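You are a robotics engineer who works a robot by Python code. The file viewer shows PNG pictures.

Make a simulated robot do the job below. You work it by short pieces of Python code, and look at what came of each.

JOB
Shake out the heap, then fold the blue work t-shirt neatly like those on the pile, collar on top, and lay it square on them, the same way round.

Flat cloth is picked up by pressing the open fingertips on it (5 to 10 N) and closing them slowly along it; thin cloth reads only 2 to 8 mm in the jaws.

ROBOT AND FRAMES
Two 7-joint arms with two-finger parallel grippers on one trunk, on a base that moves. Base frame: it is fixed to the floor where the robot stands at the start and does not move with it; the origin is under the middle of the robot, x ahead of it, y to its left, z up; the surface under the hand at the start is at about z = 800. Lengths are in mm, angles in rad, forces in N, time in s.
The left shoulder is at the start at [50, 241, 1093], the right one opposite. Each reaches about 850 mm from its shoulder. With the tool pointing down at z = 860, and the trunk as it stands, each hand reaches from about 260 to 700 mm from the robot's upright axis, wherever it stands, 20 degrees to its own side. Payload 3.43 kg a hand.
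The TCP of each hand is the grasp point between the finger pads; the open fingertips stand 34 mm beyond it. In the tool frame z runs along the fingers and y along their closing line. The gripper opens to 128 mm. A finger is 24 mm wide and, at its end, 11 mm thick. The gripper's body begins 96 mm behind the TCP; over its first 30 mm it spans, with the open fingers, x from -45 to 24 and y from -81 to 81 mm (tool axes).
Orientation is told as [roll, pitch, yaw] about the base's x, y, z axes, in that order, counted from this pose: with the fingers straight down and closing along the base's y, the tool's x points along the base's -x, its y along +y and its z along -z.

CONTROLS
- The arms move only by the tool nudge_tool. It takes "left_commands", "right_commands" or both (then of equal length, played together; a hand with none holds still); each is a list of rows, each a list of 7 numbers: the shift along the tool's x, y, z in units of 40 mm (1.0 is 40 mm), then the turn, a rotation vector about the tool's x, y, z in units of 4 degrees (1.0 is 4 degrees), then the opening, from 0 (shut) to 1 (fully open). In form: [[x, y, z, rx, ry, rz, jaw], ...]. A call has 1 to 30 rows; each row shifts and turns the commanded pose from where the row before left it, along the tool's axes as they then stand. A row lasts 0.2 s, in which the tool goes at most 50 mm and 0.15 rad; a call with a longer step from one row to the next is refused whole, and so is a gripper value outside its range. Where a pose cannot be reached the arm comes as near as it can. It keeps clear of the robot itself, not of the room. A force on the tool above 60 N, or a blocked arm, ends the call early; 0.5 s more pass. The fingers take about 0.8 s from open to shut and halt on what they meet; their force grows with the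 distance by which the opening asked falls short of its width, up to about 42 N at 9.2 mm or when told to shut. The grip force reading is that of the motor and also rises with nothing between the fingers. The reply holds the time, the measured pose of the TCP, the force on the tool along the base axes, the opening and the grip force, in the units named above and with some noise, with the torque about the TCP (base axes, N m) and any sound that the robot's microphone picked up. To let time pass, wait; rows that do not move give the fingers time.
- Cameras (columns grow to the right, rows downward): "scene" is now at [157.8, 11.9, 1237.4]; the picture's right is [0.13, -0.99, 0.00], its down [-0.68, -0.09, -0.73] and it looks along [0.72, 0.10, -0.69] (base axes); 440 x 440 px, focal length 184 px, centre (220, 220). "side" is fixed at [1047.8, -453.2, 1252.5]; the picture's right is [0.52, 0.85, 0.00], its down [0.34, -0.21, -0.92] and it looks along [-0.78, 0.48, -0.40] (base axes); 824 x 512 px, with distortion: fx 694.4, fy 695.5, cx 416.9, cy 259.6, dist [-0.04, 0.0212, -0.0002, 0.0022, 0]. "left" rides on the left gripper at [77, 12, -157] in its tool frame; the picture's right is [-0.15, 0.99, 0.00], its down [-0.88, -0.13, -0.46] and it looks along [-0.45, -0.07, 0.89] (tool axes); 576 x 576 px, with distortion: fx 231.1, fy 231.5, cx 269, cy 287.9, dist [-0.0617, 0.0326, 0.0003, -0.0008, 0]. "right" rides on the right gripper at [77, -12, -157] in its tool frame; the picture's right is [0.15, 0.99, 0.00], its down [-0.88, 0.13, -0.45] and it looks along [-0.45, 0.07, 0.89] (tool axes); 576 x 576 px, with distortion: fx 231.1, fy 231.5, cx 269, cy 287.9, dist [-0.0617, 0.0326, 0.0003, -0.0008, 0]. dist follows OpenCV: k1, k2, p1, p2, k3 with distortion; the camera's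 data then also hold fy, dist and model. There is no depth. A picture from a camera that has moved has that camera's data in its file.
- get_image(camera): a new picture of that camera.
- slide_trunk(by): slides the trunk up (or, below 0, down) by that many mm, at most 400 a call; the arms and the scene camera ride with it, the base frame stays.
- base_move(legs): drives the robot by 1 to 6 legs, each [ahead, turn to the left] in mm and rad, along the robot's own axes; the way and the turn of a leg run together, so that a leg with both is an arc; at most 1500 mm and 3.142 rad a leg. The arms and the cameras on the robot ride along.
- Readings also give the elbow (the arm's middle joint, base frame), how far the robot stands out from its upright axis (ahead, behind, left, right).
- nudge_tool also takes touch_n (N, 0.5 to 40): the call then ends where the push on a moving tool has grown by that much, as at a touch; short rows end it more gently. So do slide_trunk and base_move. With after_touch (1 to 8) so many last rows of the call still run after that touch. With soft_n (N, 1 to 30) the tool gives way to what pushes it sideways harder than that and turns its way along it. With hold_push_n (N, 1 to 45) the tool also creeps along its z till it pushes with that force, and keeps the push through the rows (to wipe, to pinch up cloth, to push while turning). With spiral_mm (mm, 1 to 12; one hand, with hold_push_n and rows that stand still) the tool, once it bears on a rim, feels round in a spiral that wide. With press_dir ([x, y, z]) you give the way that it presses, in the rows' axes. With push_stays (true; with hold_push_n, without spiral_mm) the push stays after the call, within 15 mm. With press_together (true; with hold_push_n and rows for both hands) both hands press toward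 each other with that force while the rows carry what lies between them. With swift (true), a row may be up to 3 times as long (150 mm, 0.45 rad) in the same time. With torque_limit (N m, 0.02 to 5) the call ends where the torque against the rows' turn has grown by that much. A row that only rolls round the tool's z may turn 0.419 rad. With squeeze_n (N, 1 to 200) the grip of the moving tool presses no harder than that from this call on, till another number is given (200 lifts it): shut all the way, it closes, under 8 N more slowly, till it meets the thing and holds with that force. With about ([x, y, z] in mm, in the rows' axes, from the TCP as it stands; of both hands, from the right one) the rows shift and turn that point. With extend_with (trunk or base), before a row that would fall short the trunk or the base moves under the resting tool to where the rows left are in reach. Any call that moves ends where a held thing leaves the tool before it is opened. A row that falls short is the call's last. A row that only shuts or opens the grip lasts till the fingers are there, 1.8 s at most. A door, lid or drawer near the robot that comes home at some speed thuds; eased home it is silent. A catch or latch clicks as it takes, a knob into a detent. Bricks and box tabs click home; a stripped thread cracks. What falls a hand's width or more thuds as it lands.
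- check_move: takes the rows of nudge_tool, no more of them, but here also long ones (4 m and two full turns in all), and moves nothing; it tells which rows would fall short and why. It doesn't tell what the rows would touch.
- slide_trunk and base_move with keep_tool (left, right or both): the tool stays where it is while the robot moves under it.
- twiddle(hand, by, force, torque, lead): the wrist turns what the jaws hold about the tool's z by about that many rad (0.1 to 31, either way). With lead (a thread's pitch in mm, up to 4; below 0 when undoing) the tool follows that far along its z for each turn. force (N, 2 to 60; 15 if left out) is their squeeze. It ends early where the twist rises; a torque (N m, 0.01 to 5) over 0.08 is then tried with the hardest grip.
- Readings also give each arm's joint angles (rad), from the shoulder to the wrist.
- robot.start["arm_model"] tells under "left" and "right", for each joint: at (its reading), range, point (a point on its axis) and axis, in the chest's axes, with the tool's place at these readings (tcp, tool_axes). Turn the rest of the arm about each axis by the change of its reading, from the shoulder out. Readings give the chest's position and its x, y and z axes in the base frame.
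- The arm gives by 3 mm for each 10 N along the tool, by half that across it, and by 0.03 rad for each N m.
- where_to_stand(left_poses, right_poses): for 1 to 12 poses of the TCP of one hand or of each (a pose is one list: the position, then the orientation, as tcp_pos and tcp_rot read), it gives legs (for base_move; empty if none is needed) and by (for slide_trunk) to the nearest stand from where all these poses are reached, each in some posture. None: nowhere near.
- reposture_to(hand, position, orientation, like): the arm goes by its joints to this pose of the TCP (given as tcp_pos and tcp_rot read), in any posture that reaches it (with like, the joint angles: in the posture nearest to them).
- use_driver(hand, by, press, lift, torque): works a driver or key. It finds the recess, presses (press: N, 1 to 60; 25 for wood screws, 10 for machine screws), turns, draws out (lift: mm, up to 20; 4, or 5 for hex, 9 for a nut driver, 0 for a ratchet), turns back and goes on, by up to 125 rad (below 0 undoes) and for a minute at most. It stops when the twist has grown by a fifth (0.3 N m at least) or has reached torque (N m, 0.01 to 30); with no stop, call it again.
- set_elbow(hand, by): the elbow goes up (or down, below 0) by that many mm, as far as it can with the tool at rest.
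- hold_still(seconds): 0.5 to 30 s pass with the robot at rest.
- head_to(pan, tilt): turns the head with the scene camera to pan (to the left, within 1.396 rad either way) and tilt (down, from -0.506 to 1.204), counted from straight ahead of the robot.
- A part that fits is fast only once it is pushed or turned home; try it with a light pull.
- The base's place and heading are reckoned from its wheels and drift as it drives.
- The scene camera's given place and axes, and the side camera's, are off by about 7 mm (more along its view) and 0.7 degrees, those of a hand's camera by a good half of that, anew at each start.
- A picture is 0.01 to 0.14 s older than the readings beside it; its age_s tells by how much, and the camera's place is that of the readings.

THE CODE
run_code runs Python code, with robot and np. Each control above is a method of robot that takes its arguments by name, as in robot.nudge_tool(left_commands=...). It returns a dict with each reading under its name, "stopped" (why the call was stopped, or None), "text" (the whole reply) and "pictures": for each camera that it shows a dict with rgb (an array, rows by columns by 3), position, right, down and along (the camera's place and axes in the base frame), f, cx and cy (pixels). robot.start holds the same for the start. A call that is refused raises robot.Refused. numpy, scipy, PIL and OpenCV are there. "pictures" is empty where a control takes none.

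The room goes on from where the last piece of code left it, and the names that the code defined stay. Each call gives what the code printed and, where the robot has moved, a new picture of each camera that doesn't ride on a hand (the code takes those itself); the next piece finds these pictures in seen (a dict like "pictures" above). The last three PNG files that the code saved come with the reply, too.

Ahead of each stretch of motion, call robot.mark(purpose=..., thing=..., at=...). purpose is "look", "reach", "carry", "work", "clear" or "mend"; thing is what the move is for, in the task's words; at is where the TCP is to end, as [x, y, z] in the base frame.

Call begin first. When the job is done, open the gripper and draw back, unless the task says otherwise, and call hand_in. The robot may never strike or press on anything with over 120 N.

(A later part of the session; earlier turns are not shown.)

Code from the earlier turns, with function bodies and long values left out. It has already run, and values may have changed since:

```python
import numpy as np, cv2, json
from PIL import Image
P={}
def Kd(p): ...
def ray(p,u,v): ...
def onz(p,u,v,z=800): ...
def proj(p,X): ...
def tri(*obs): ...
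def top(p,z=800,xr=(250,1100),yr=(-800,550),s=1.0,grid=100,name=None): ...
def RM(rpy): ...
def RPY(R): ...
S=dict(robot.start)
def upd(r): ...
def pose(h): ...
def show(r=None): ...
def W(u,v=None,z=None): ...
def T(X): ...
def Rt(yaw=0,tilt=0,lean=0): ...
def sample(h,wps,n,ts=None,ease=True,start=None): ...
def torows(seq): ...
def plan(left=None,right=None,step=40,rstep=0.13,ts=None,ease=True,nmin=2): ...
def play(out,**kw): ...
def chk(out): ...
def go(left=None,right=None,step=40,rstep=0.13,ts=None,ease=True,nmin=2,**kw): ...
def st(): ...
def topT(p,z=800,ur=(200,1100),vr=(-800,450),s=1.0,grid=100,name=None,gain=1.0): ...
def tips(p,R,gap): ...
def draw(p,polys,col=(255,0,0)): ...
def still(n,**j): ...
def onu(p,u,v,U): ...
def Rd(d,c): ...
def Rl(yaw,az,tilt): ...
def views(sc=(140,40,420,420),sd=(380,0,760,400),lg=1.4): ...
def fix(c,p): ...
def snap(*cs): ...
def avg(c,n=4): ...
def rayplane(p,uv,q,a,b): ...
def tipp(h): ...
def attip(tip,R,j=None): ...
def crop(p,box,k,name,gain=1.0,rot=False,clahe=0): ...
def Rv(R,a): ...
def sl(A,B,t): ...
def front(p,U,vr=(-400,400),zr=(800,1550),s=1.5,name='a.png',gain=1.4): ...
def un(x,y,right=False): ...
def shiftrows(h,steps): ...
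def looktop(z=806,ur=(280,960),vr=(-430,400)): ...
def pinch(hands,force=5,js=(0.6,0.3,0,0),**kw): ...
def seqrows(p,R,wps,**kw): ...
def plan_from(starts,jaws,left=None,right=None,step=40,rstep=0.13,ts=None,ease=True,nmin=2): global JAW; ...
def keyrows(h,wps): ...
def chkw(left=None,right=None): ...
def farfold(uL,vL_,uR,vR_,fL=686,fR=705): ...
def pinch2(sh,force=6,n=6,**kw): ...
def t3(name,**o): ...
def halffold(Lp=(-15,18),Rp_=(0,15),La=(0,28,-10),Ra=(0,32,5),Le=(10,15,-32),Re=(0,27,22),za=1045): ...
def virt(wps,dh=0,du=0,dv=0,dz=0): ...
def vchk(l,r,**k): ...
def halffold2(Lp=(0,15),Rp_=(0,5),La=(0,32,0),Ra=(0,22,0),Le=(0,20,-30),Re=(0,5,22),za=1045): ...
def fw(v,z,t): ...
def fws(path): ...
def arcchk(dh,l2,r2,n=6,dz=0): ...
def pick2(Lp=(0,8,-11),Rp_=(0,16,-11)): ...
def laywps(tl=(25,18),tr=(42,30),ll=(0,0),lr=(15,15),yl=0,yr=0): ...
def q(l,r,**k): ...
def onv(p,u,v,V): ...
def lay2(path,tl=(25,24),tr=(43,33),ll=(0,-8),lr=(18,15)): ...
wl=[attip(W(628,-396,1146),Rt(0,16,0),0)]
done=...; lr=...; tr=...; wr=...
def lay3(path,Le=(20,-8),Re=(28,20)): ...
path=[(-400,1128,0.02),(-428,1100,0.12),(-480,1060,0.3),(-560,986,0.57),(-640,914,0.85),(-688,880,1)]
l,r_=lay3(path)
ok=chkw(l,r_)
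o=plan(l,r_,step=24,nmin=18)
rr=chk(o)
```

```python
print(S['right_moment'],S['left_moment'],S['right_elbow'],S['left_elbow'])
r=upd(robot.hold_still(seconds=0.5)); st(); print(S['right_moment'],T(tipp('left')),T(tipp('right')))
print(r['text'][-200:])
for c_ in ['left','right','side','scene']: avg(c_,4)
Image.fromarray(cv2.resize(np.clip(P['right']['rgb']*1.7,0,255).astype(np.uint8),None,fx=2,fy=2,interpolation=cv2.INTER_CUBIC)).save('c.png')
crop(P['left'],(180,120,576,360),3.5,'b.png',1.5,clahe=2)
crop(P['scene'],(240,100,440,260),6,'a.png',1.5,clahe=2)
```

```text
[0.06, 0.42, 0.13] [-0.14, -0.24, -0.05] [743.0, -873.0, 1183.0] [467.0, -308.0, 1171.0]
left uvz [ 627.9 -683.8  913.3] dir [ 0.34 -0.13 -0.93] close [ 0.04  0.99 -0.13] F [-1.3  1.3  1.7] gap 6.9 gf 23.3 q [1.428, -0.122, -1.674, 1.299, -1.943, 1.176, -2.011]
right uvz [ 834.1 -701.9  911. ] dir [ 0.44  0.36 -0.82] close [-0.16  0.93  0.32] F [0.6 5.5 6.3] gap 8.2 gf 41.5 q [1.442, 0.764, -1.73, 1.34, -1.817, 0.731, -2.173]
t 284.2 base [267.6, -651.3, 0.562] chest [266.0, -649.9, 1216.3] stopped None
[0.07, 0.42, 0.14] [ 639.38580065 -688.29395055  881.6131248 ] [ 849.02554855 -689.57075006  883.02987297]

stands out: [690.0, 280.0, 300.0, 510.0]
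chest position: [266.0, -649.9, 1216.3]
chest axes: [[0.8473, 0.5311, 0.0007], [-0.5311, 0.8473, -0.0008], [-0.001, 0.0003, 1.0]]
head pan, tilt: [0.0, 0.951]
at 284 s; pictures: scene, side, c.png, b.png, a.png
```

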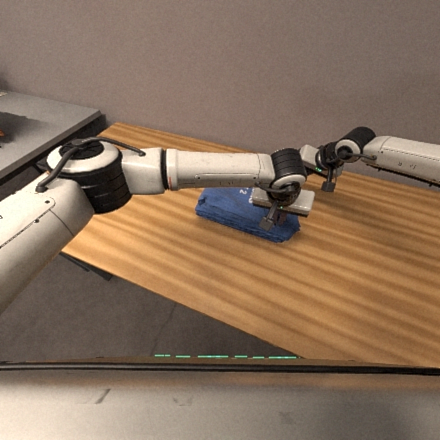

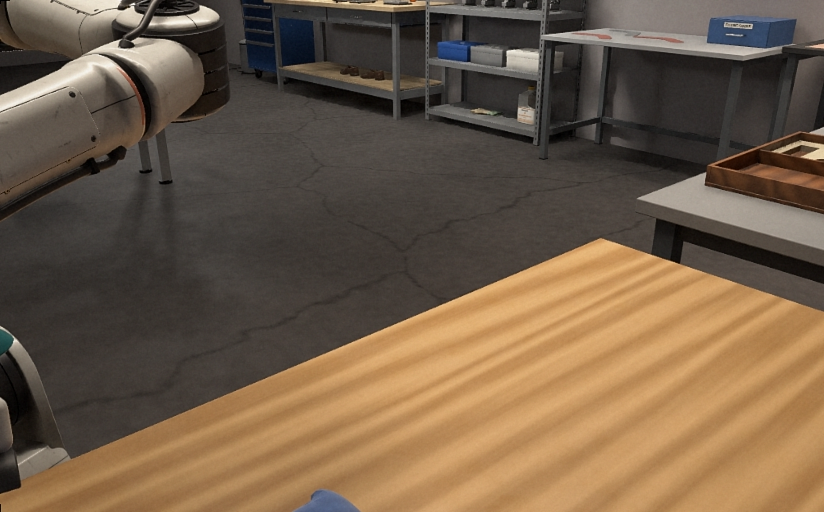

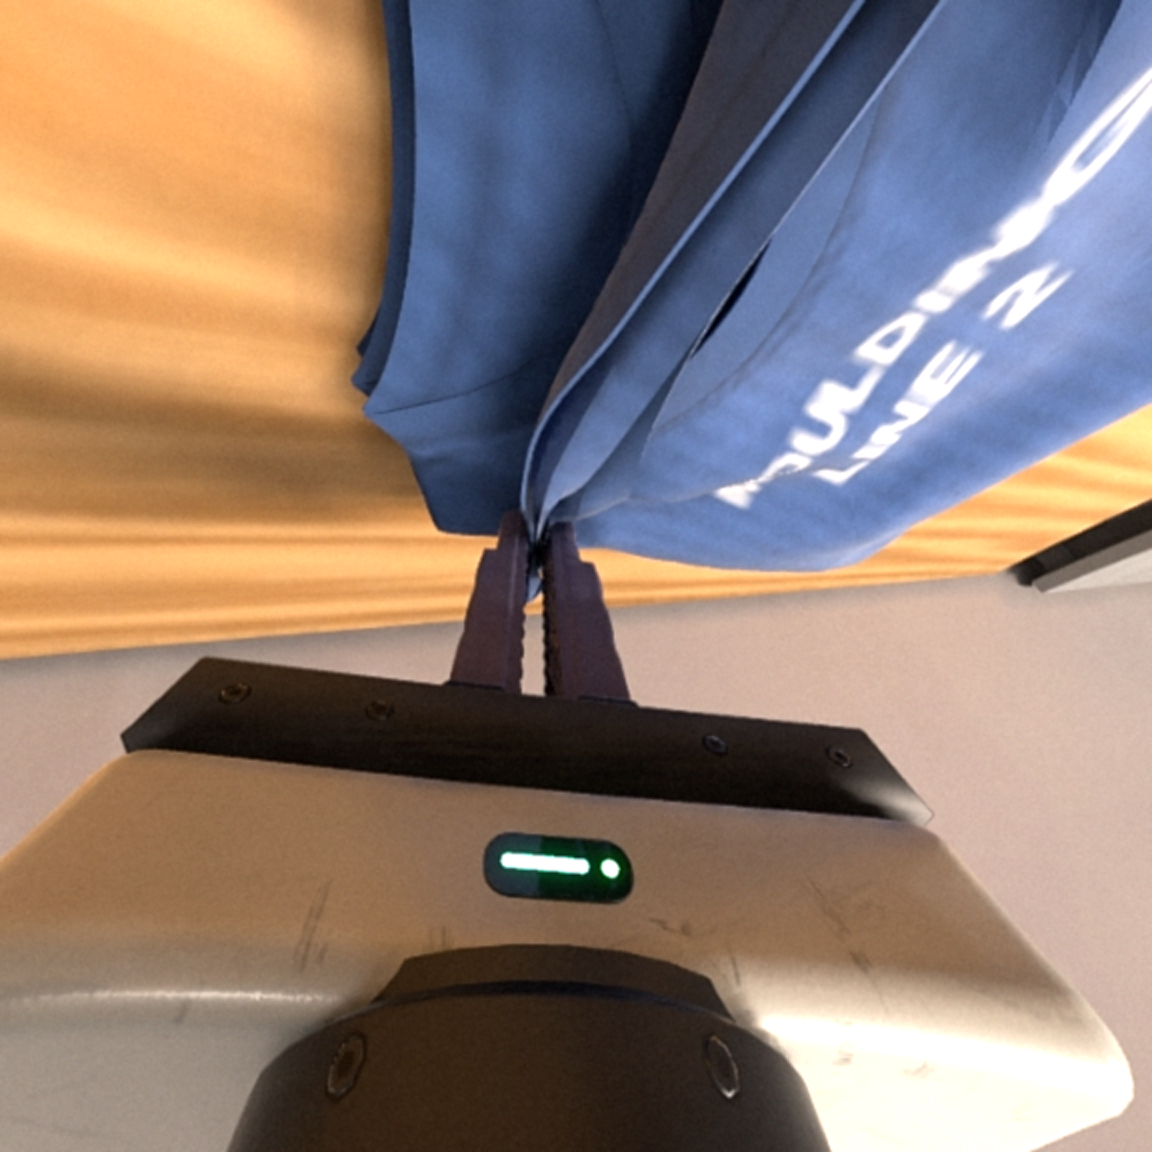

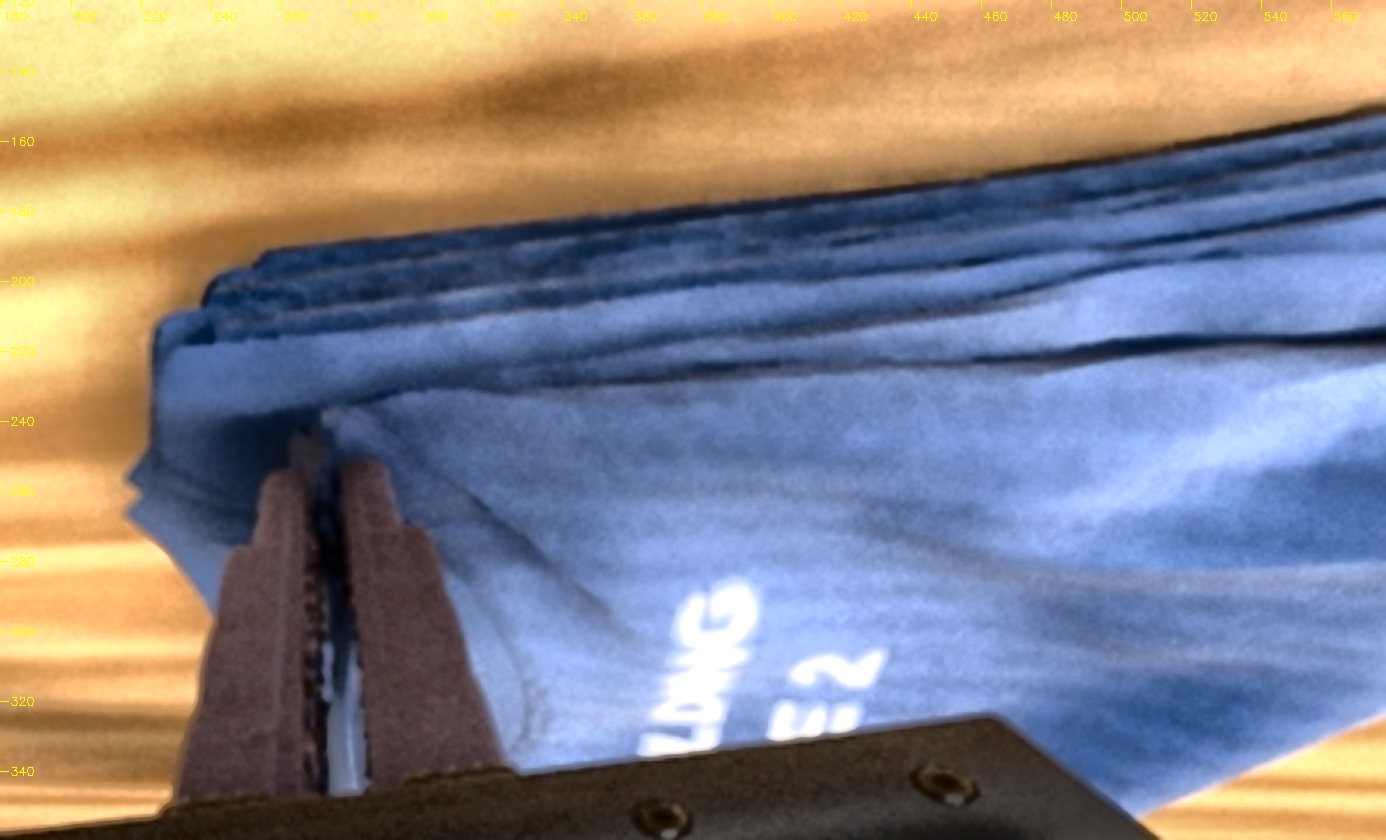

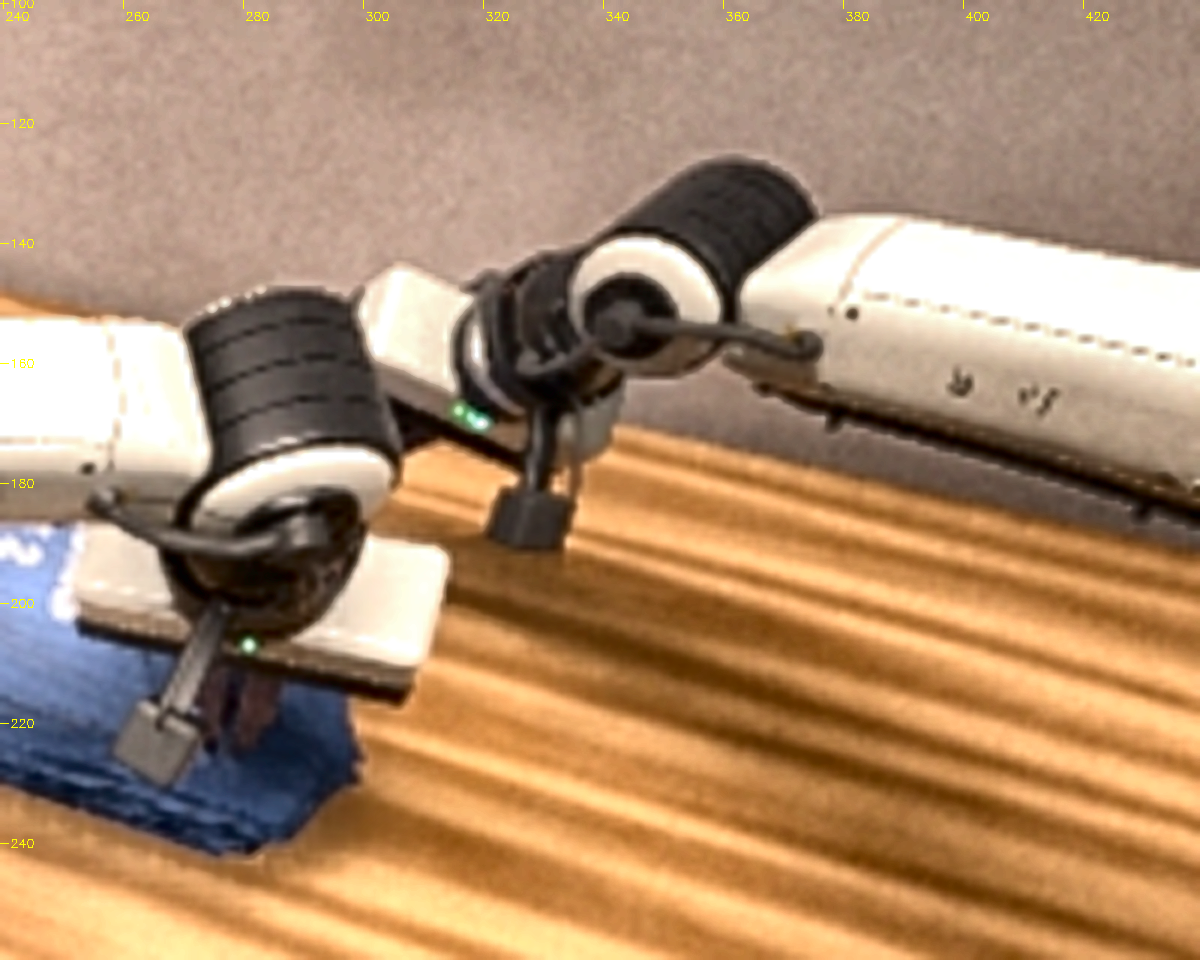

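```python
for z in (835,840,848,856,864):
    print(z,'R farneck',T(onz(P['right'],182,206,z)).round(),'R farshoulder',T(onz(P['right'],219,265,z)).round(),'L nearneck',T(onz(P['left'],216,266,z)).round(),'L nearsh',T(onz(P['left'],228,218,z)).round())
for c_ in P: print(c_,T(P[c_]['position']).round())
t3('G',left=(391,287),right=(572,42))
t3('2',left=(431,306),right=(533,137))
t3('E',left=(420,325),right=(483,185))
t3('L',left=(374,333),right=(445,160))
topT(P['left'],z=866,ur=(560,800),vr=(-800,-380),s=3,grid=20,name='a.png',gain=1.5)
topT(P['right'],z=872,ur=(640,940),vr=(-800,-380),s=3,grid=20,name='b.png',gain=1.5)
crop(P['side'],(240,440,420,512),6,'c.png',2.0)
```

```text
835 R farneck [ 823. -759.  835.] R farshoulder [ 898. -719.  835.] L nearneck [ 674. -768.  835.] L nearsh [ 613. -732.  835.]
840 R farneck [ 819. -759.  840.] R farshoulder [ 892. -720.  840.] L nearneck [ 670. -765.  840.] L nearsh [ 611. -730.  840.]
848 R farneck [ 813. -759.  848.] R farshoulder [ 882. -723.  848.] L nearneck [ 663. -760.  848.] L nearsh [ 606. -727.  848.]
856 R farneck [ 807. -760.  856.] R farshoulder [ 872. -725.  856.] L nearneck [ 656. -756.  856.] L nearsh [ 602. -724.  856.]
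864 R farneck [ 801. -760.  864.] R farshoulder [ 863. -728.  864.] L nearneck [ 649. -751.  864.] L nearsh [ 597. -720.  864.]
scene [ 262. -641. 1345.]
side [ 930. -663. 1253.]
left [ 503. -651. 1032.]
right [ 698. -769.  999.]
G [ 681.1 -581.1  878.2] [0.5 0.5]
2 [ 709.4 -538.5  882.1] [0.7 0.7]
E [ 740.1 -541.5  885.8] [0.2 0.2]
L [ 734.1 -596.1  889.6] [7.2 7.2]
at 284 s; pictures: a.png, b.png, c.png
```

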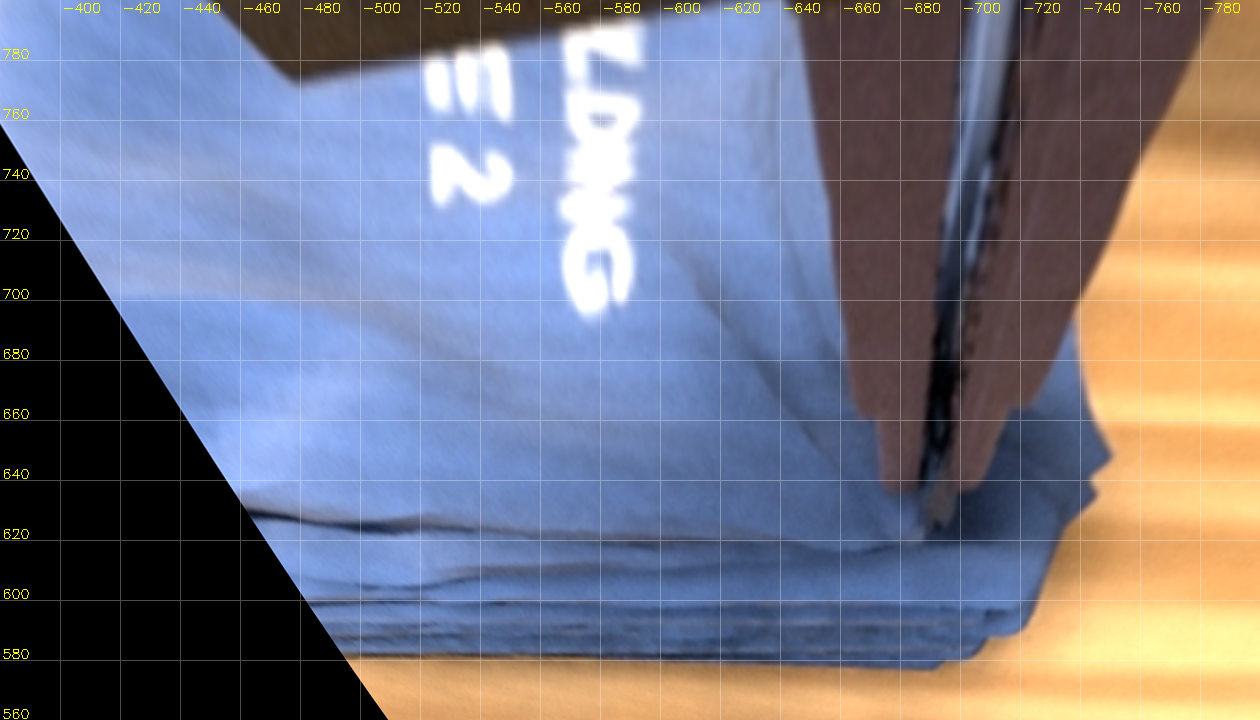

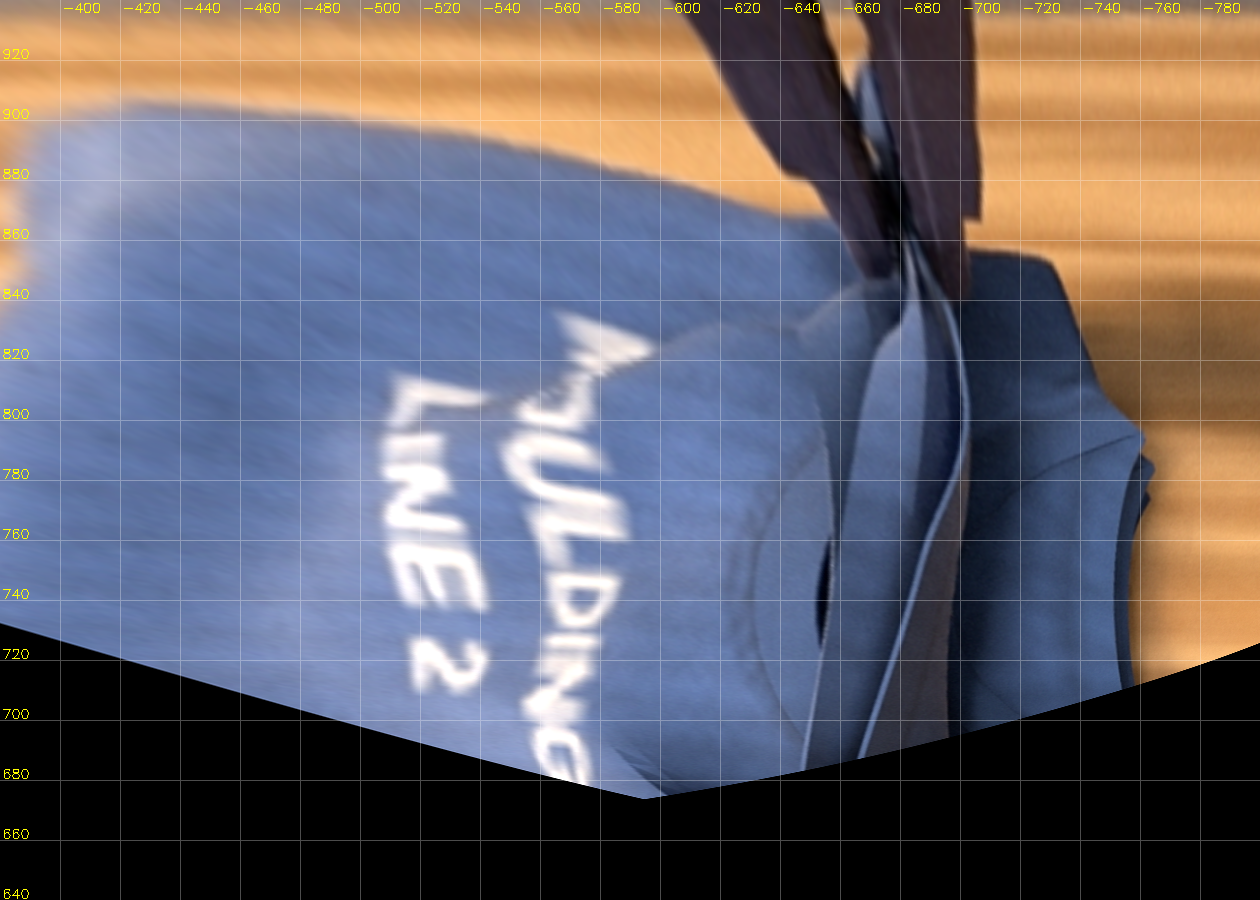

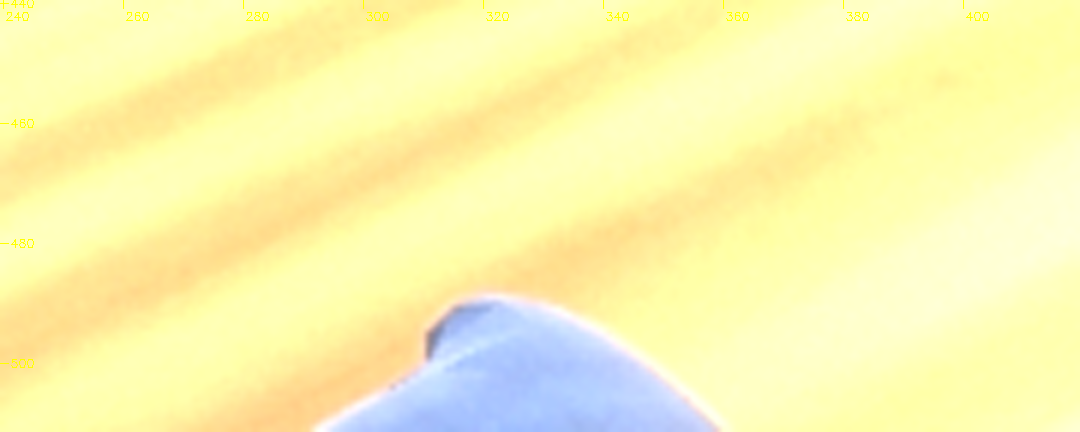

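```python
wl=[attip(W(639,-708,882),Rt(0,18,-12),0)]
wr=[attip(W(849,-711,887),Rt(0,24,12),0)]
if chkw(wl,wr):
    go(wl,wr,step=7,nmin=5); st()
    for c_ in ['left','right','side','scene']: avg(c_,4)
    topT(P['left'],z=870,ur=(560,800),vr=(-800,-380),s=3,grid=20,name='a.png',gain=1.5)
    topT(P['right'],z=878,ur=(640,940),vr=(-800,-380),s=3,grid=20,name='b.png',gain=1.5)
    crop(P['scene'],(160,120,340,270),7,'c.png',1.6,clahe=2)
```

```text
every row is in reach
left uvz [ 629.4 -701.4  913.7] dir [ 0.3  -0.21 -0.93] close [ 0.06  0.98 -0.2 ] F [-0.5  1.8  0.4] gap 6.9 gf 23.8 q [1.403, -0.134, -1.639, 1.251, -1.892, 1.138, -2.073]
right uvz [ 835.1 -718.5  914.8] dir [ 0.4   0.2  -0.89] close [-0.09  0.98  0.18] F [1.  2.4 3.9] gap 7.9 gf 41.1 q [1.524, 0.695, -1.792, 1.279, -1.789, 0.913, -2.14]
t 285.6 base [267.6, -651.3, 0.562] chest [266.3, -649.8, 1215.9] stopped None
at 286 s; pictures: scene, side, a.png, b.png, c.png
```

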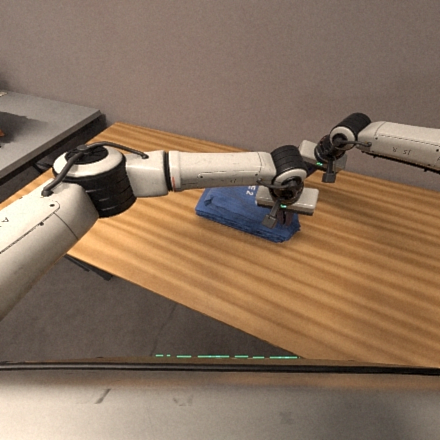

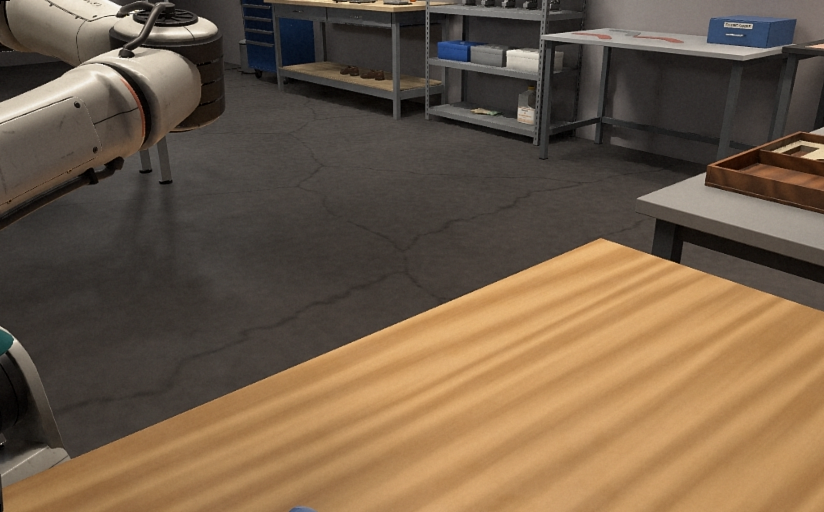

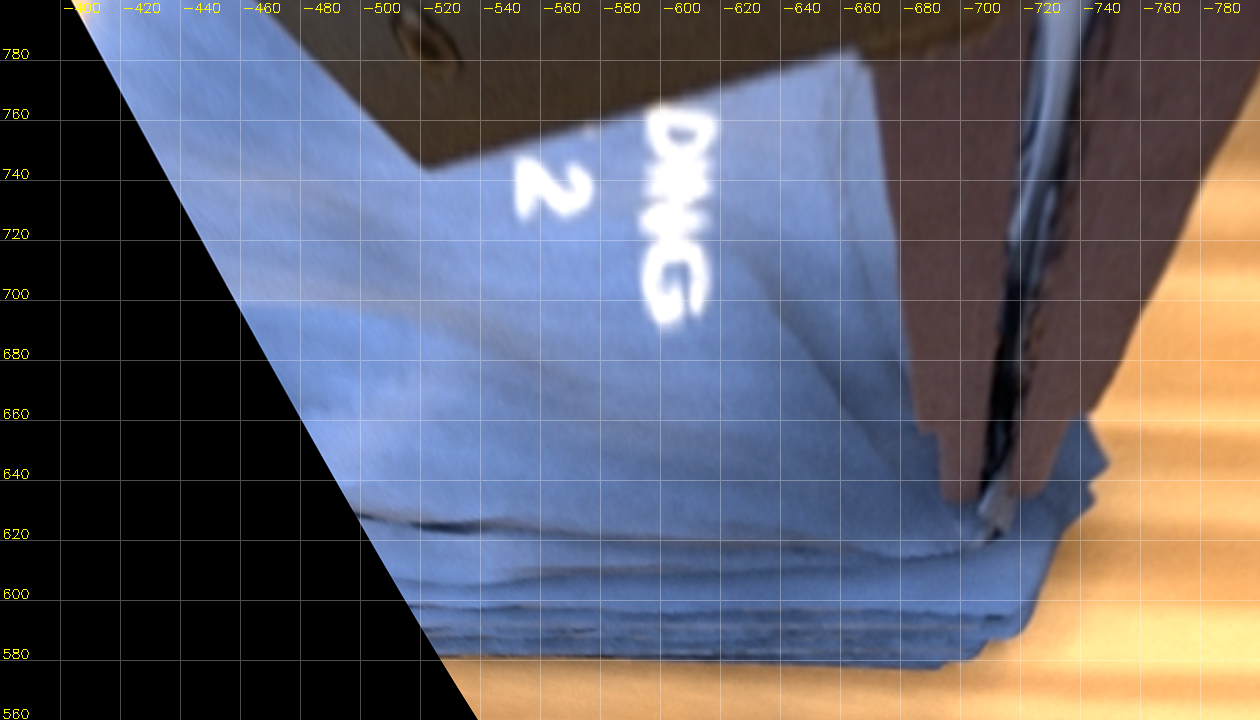

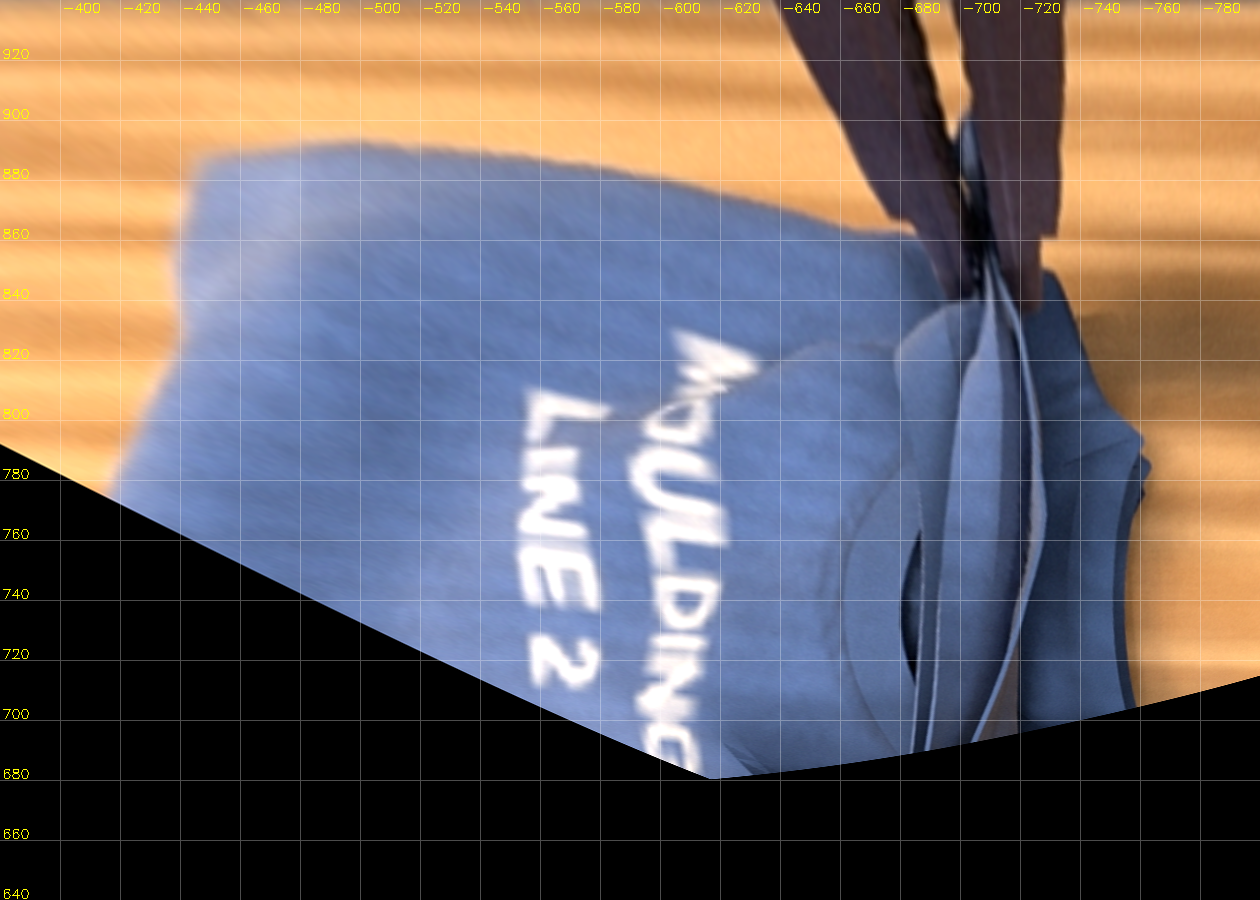

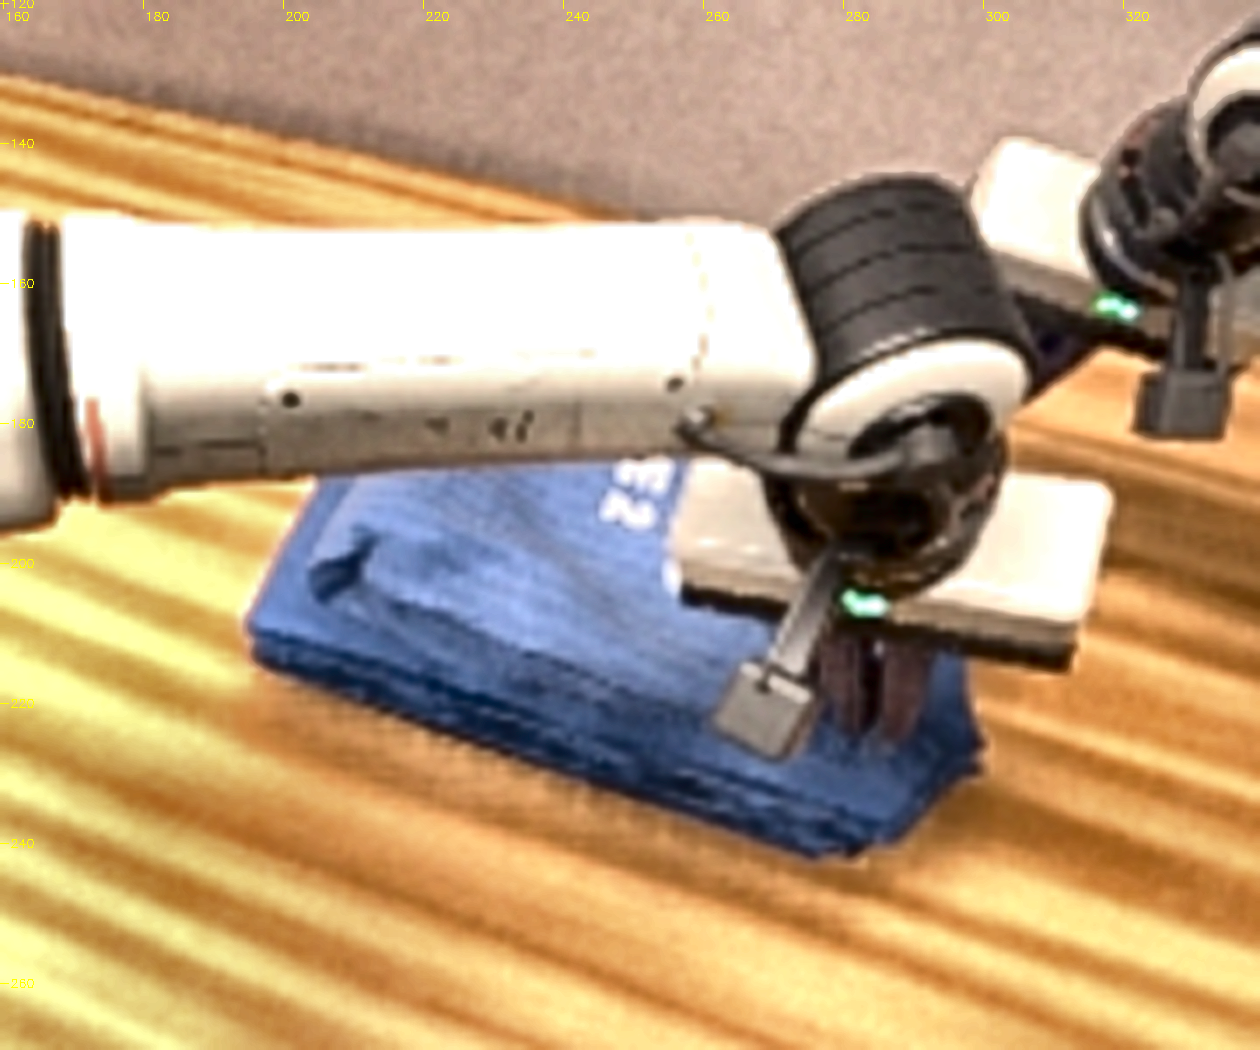

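```python
j=0.16
wl=[attip(W(639,-718,880),Rt(0,18,-14),j),attip(W(639,-742,873),Rt(0,18,-17),j),attip(W(639,-768,871),Rt(0,18,-20),j),attip(W(632,-776,915),Rt(0,19,-22),j)]
wr=[attip(W(849,-721,882),Rt(0,23,8),j),attip(W(849,-746,870),Rt(0,22,4),j),attip(W(849,-772,867),Rt(0,22,2),j),attip(W(842,-790,915),Rt(0,22,6),j)]
if chkw(wl,wr):
    robot.mark(purpose='clear',thing='folded blue work t-shirt on the pile',at=list(map(float,wl[-1][0])))
    play({h:[[0,0,0,0,0,0,0.13]]*2 for h in('left','right')})
    go(wl,wr,step=14,nmin=11); st()
    for c_ in ['left','right','side','scene']: avg(c_,4)
    topT(P['left'],z=866,ur=(560,900),vr=(-820,-380),s=2.6,grid=20,name='a.png',gain=1.5)
    Image.fromarray(cv2.resize(np.clip(np.hstack([P['left']['rgb'],P['right']['rgb']])*1.4,0,255).astype(np.uint8),None,fx=1.6,fy=1.6,interpolation=cv2.INTER_CUBIC)).save('b.png')
    crop(P['scene'],(160,120,340,270),7,'c.png',1.6,clahe=2)
```

```text
every row is in reach
left uvz [ 621.7 -763.4  945.5] dir [ 0.31 -0.37 -0.88] close [ 0.11  0.93 -0.36] F [-0.1 -2.  -1.9] gap 19.8 gf 0.0 q [1.393, -0.183, -1.571, 1.255, -1.861, 1.056, -2.075]
right uvz [ 829.6 -794.3  945.2] dir [ 0.37  0.08 -0.93] close [-0.04  1.    0.07] F [ 0.3  0.4 -1.1] gap 20.1 gf 0.1 q [1.609, 0.826, -1.803, 1.36, -1.765, 1.084, -2.201]
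t 290.7 base [267.6, -651.3, 0.562] chest [266.9, -650.2, 1215.9] stopped None
at 291 s; pictures: scene, side, a.png, b.png, c.png
```

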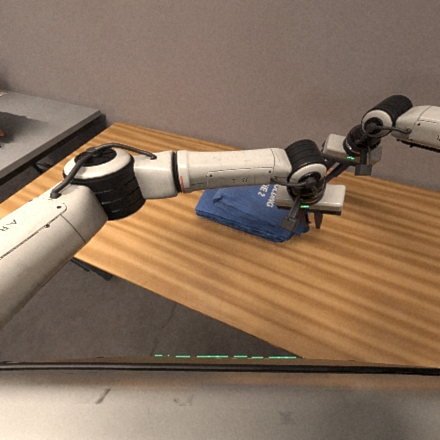

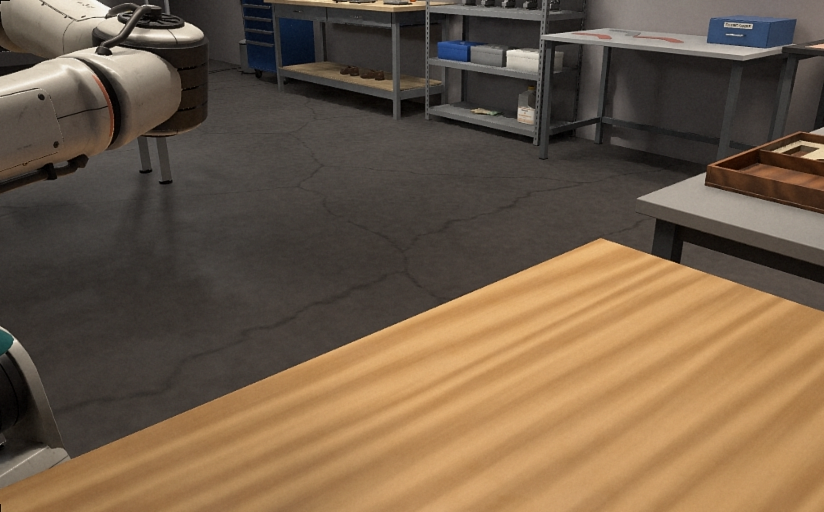

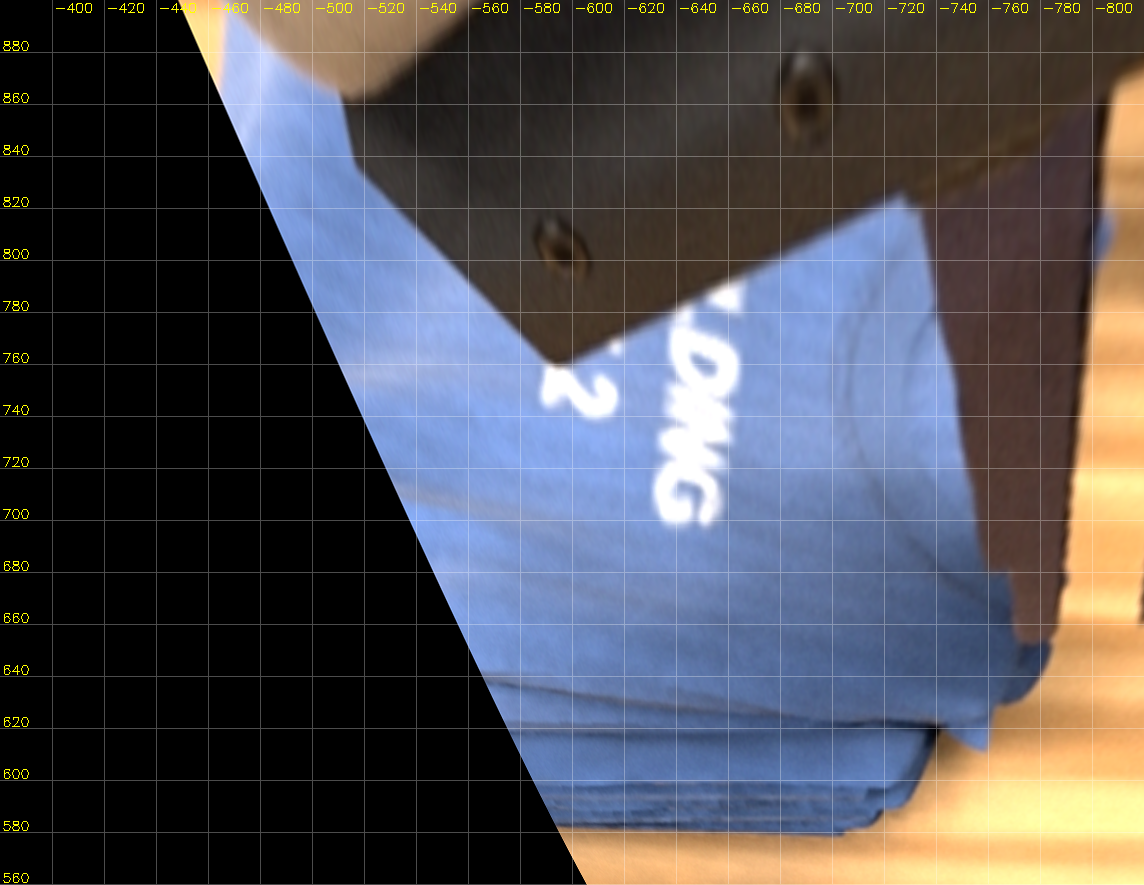

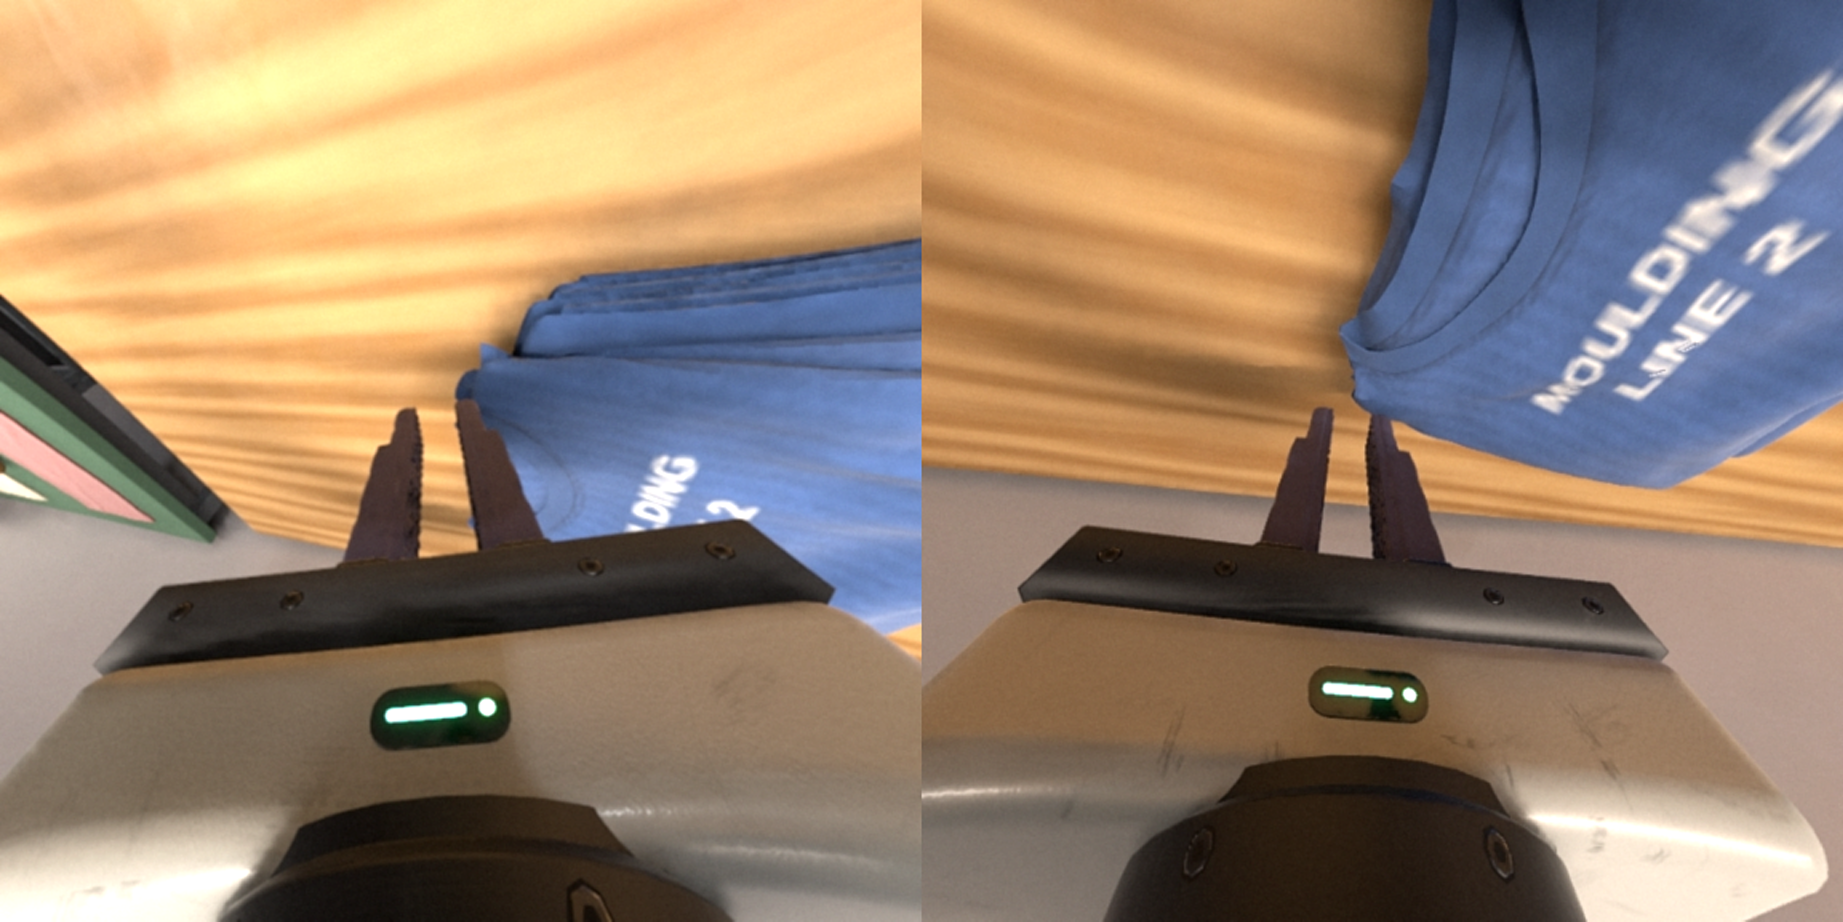

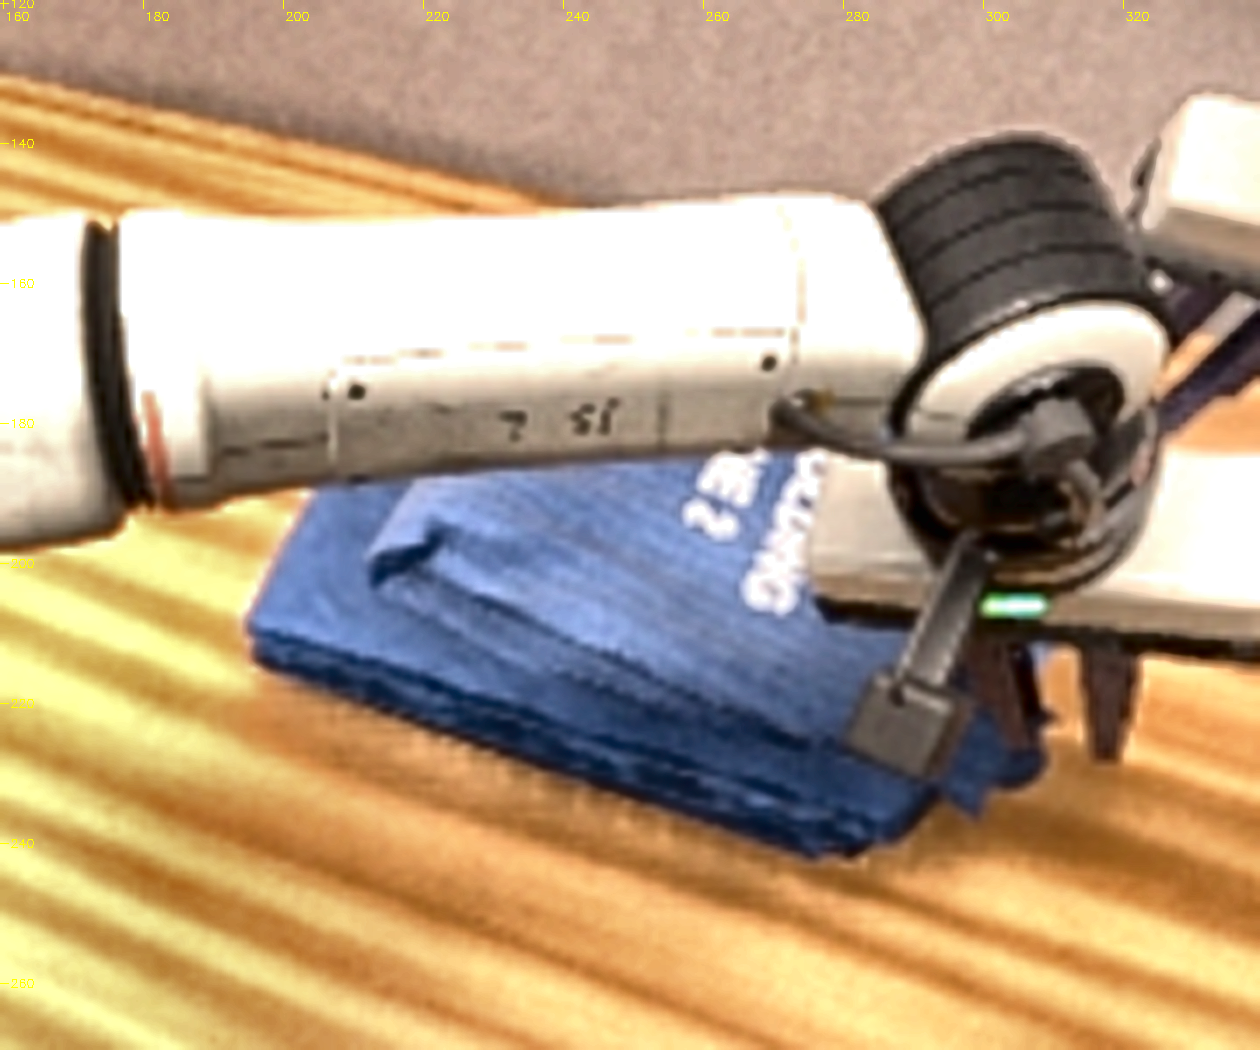

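```python
for c_ in P: print(c_,T(P[c_]['position']).round())
crop(P['right'],(220,0,576,330),4,'b.png',1.7,clahe=2)
crop(P['left'],(240,140,576,420),4,'a.png',1.5,clahe=2)
topT(P['right'],z=868,ur=(640,940),vr=(-840,-380),s=3,grid=20,name='c.png',gain=1.6)
```

```text
scene [ 263. -641. 1344.]
side [ 930. -663. 1253.]
left [ 502. -694. 1053.]
right [ 700. -819. 1060.]
at 291 s; pictures: b.png, a.png, c.png
```

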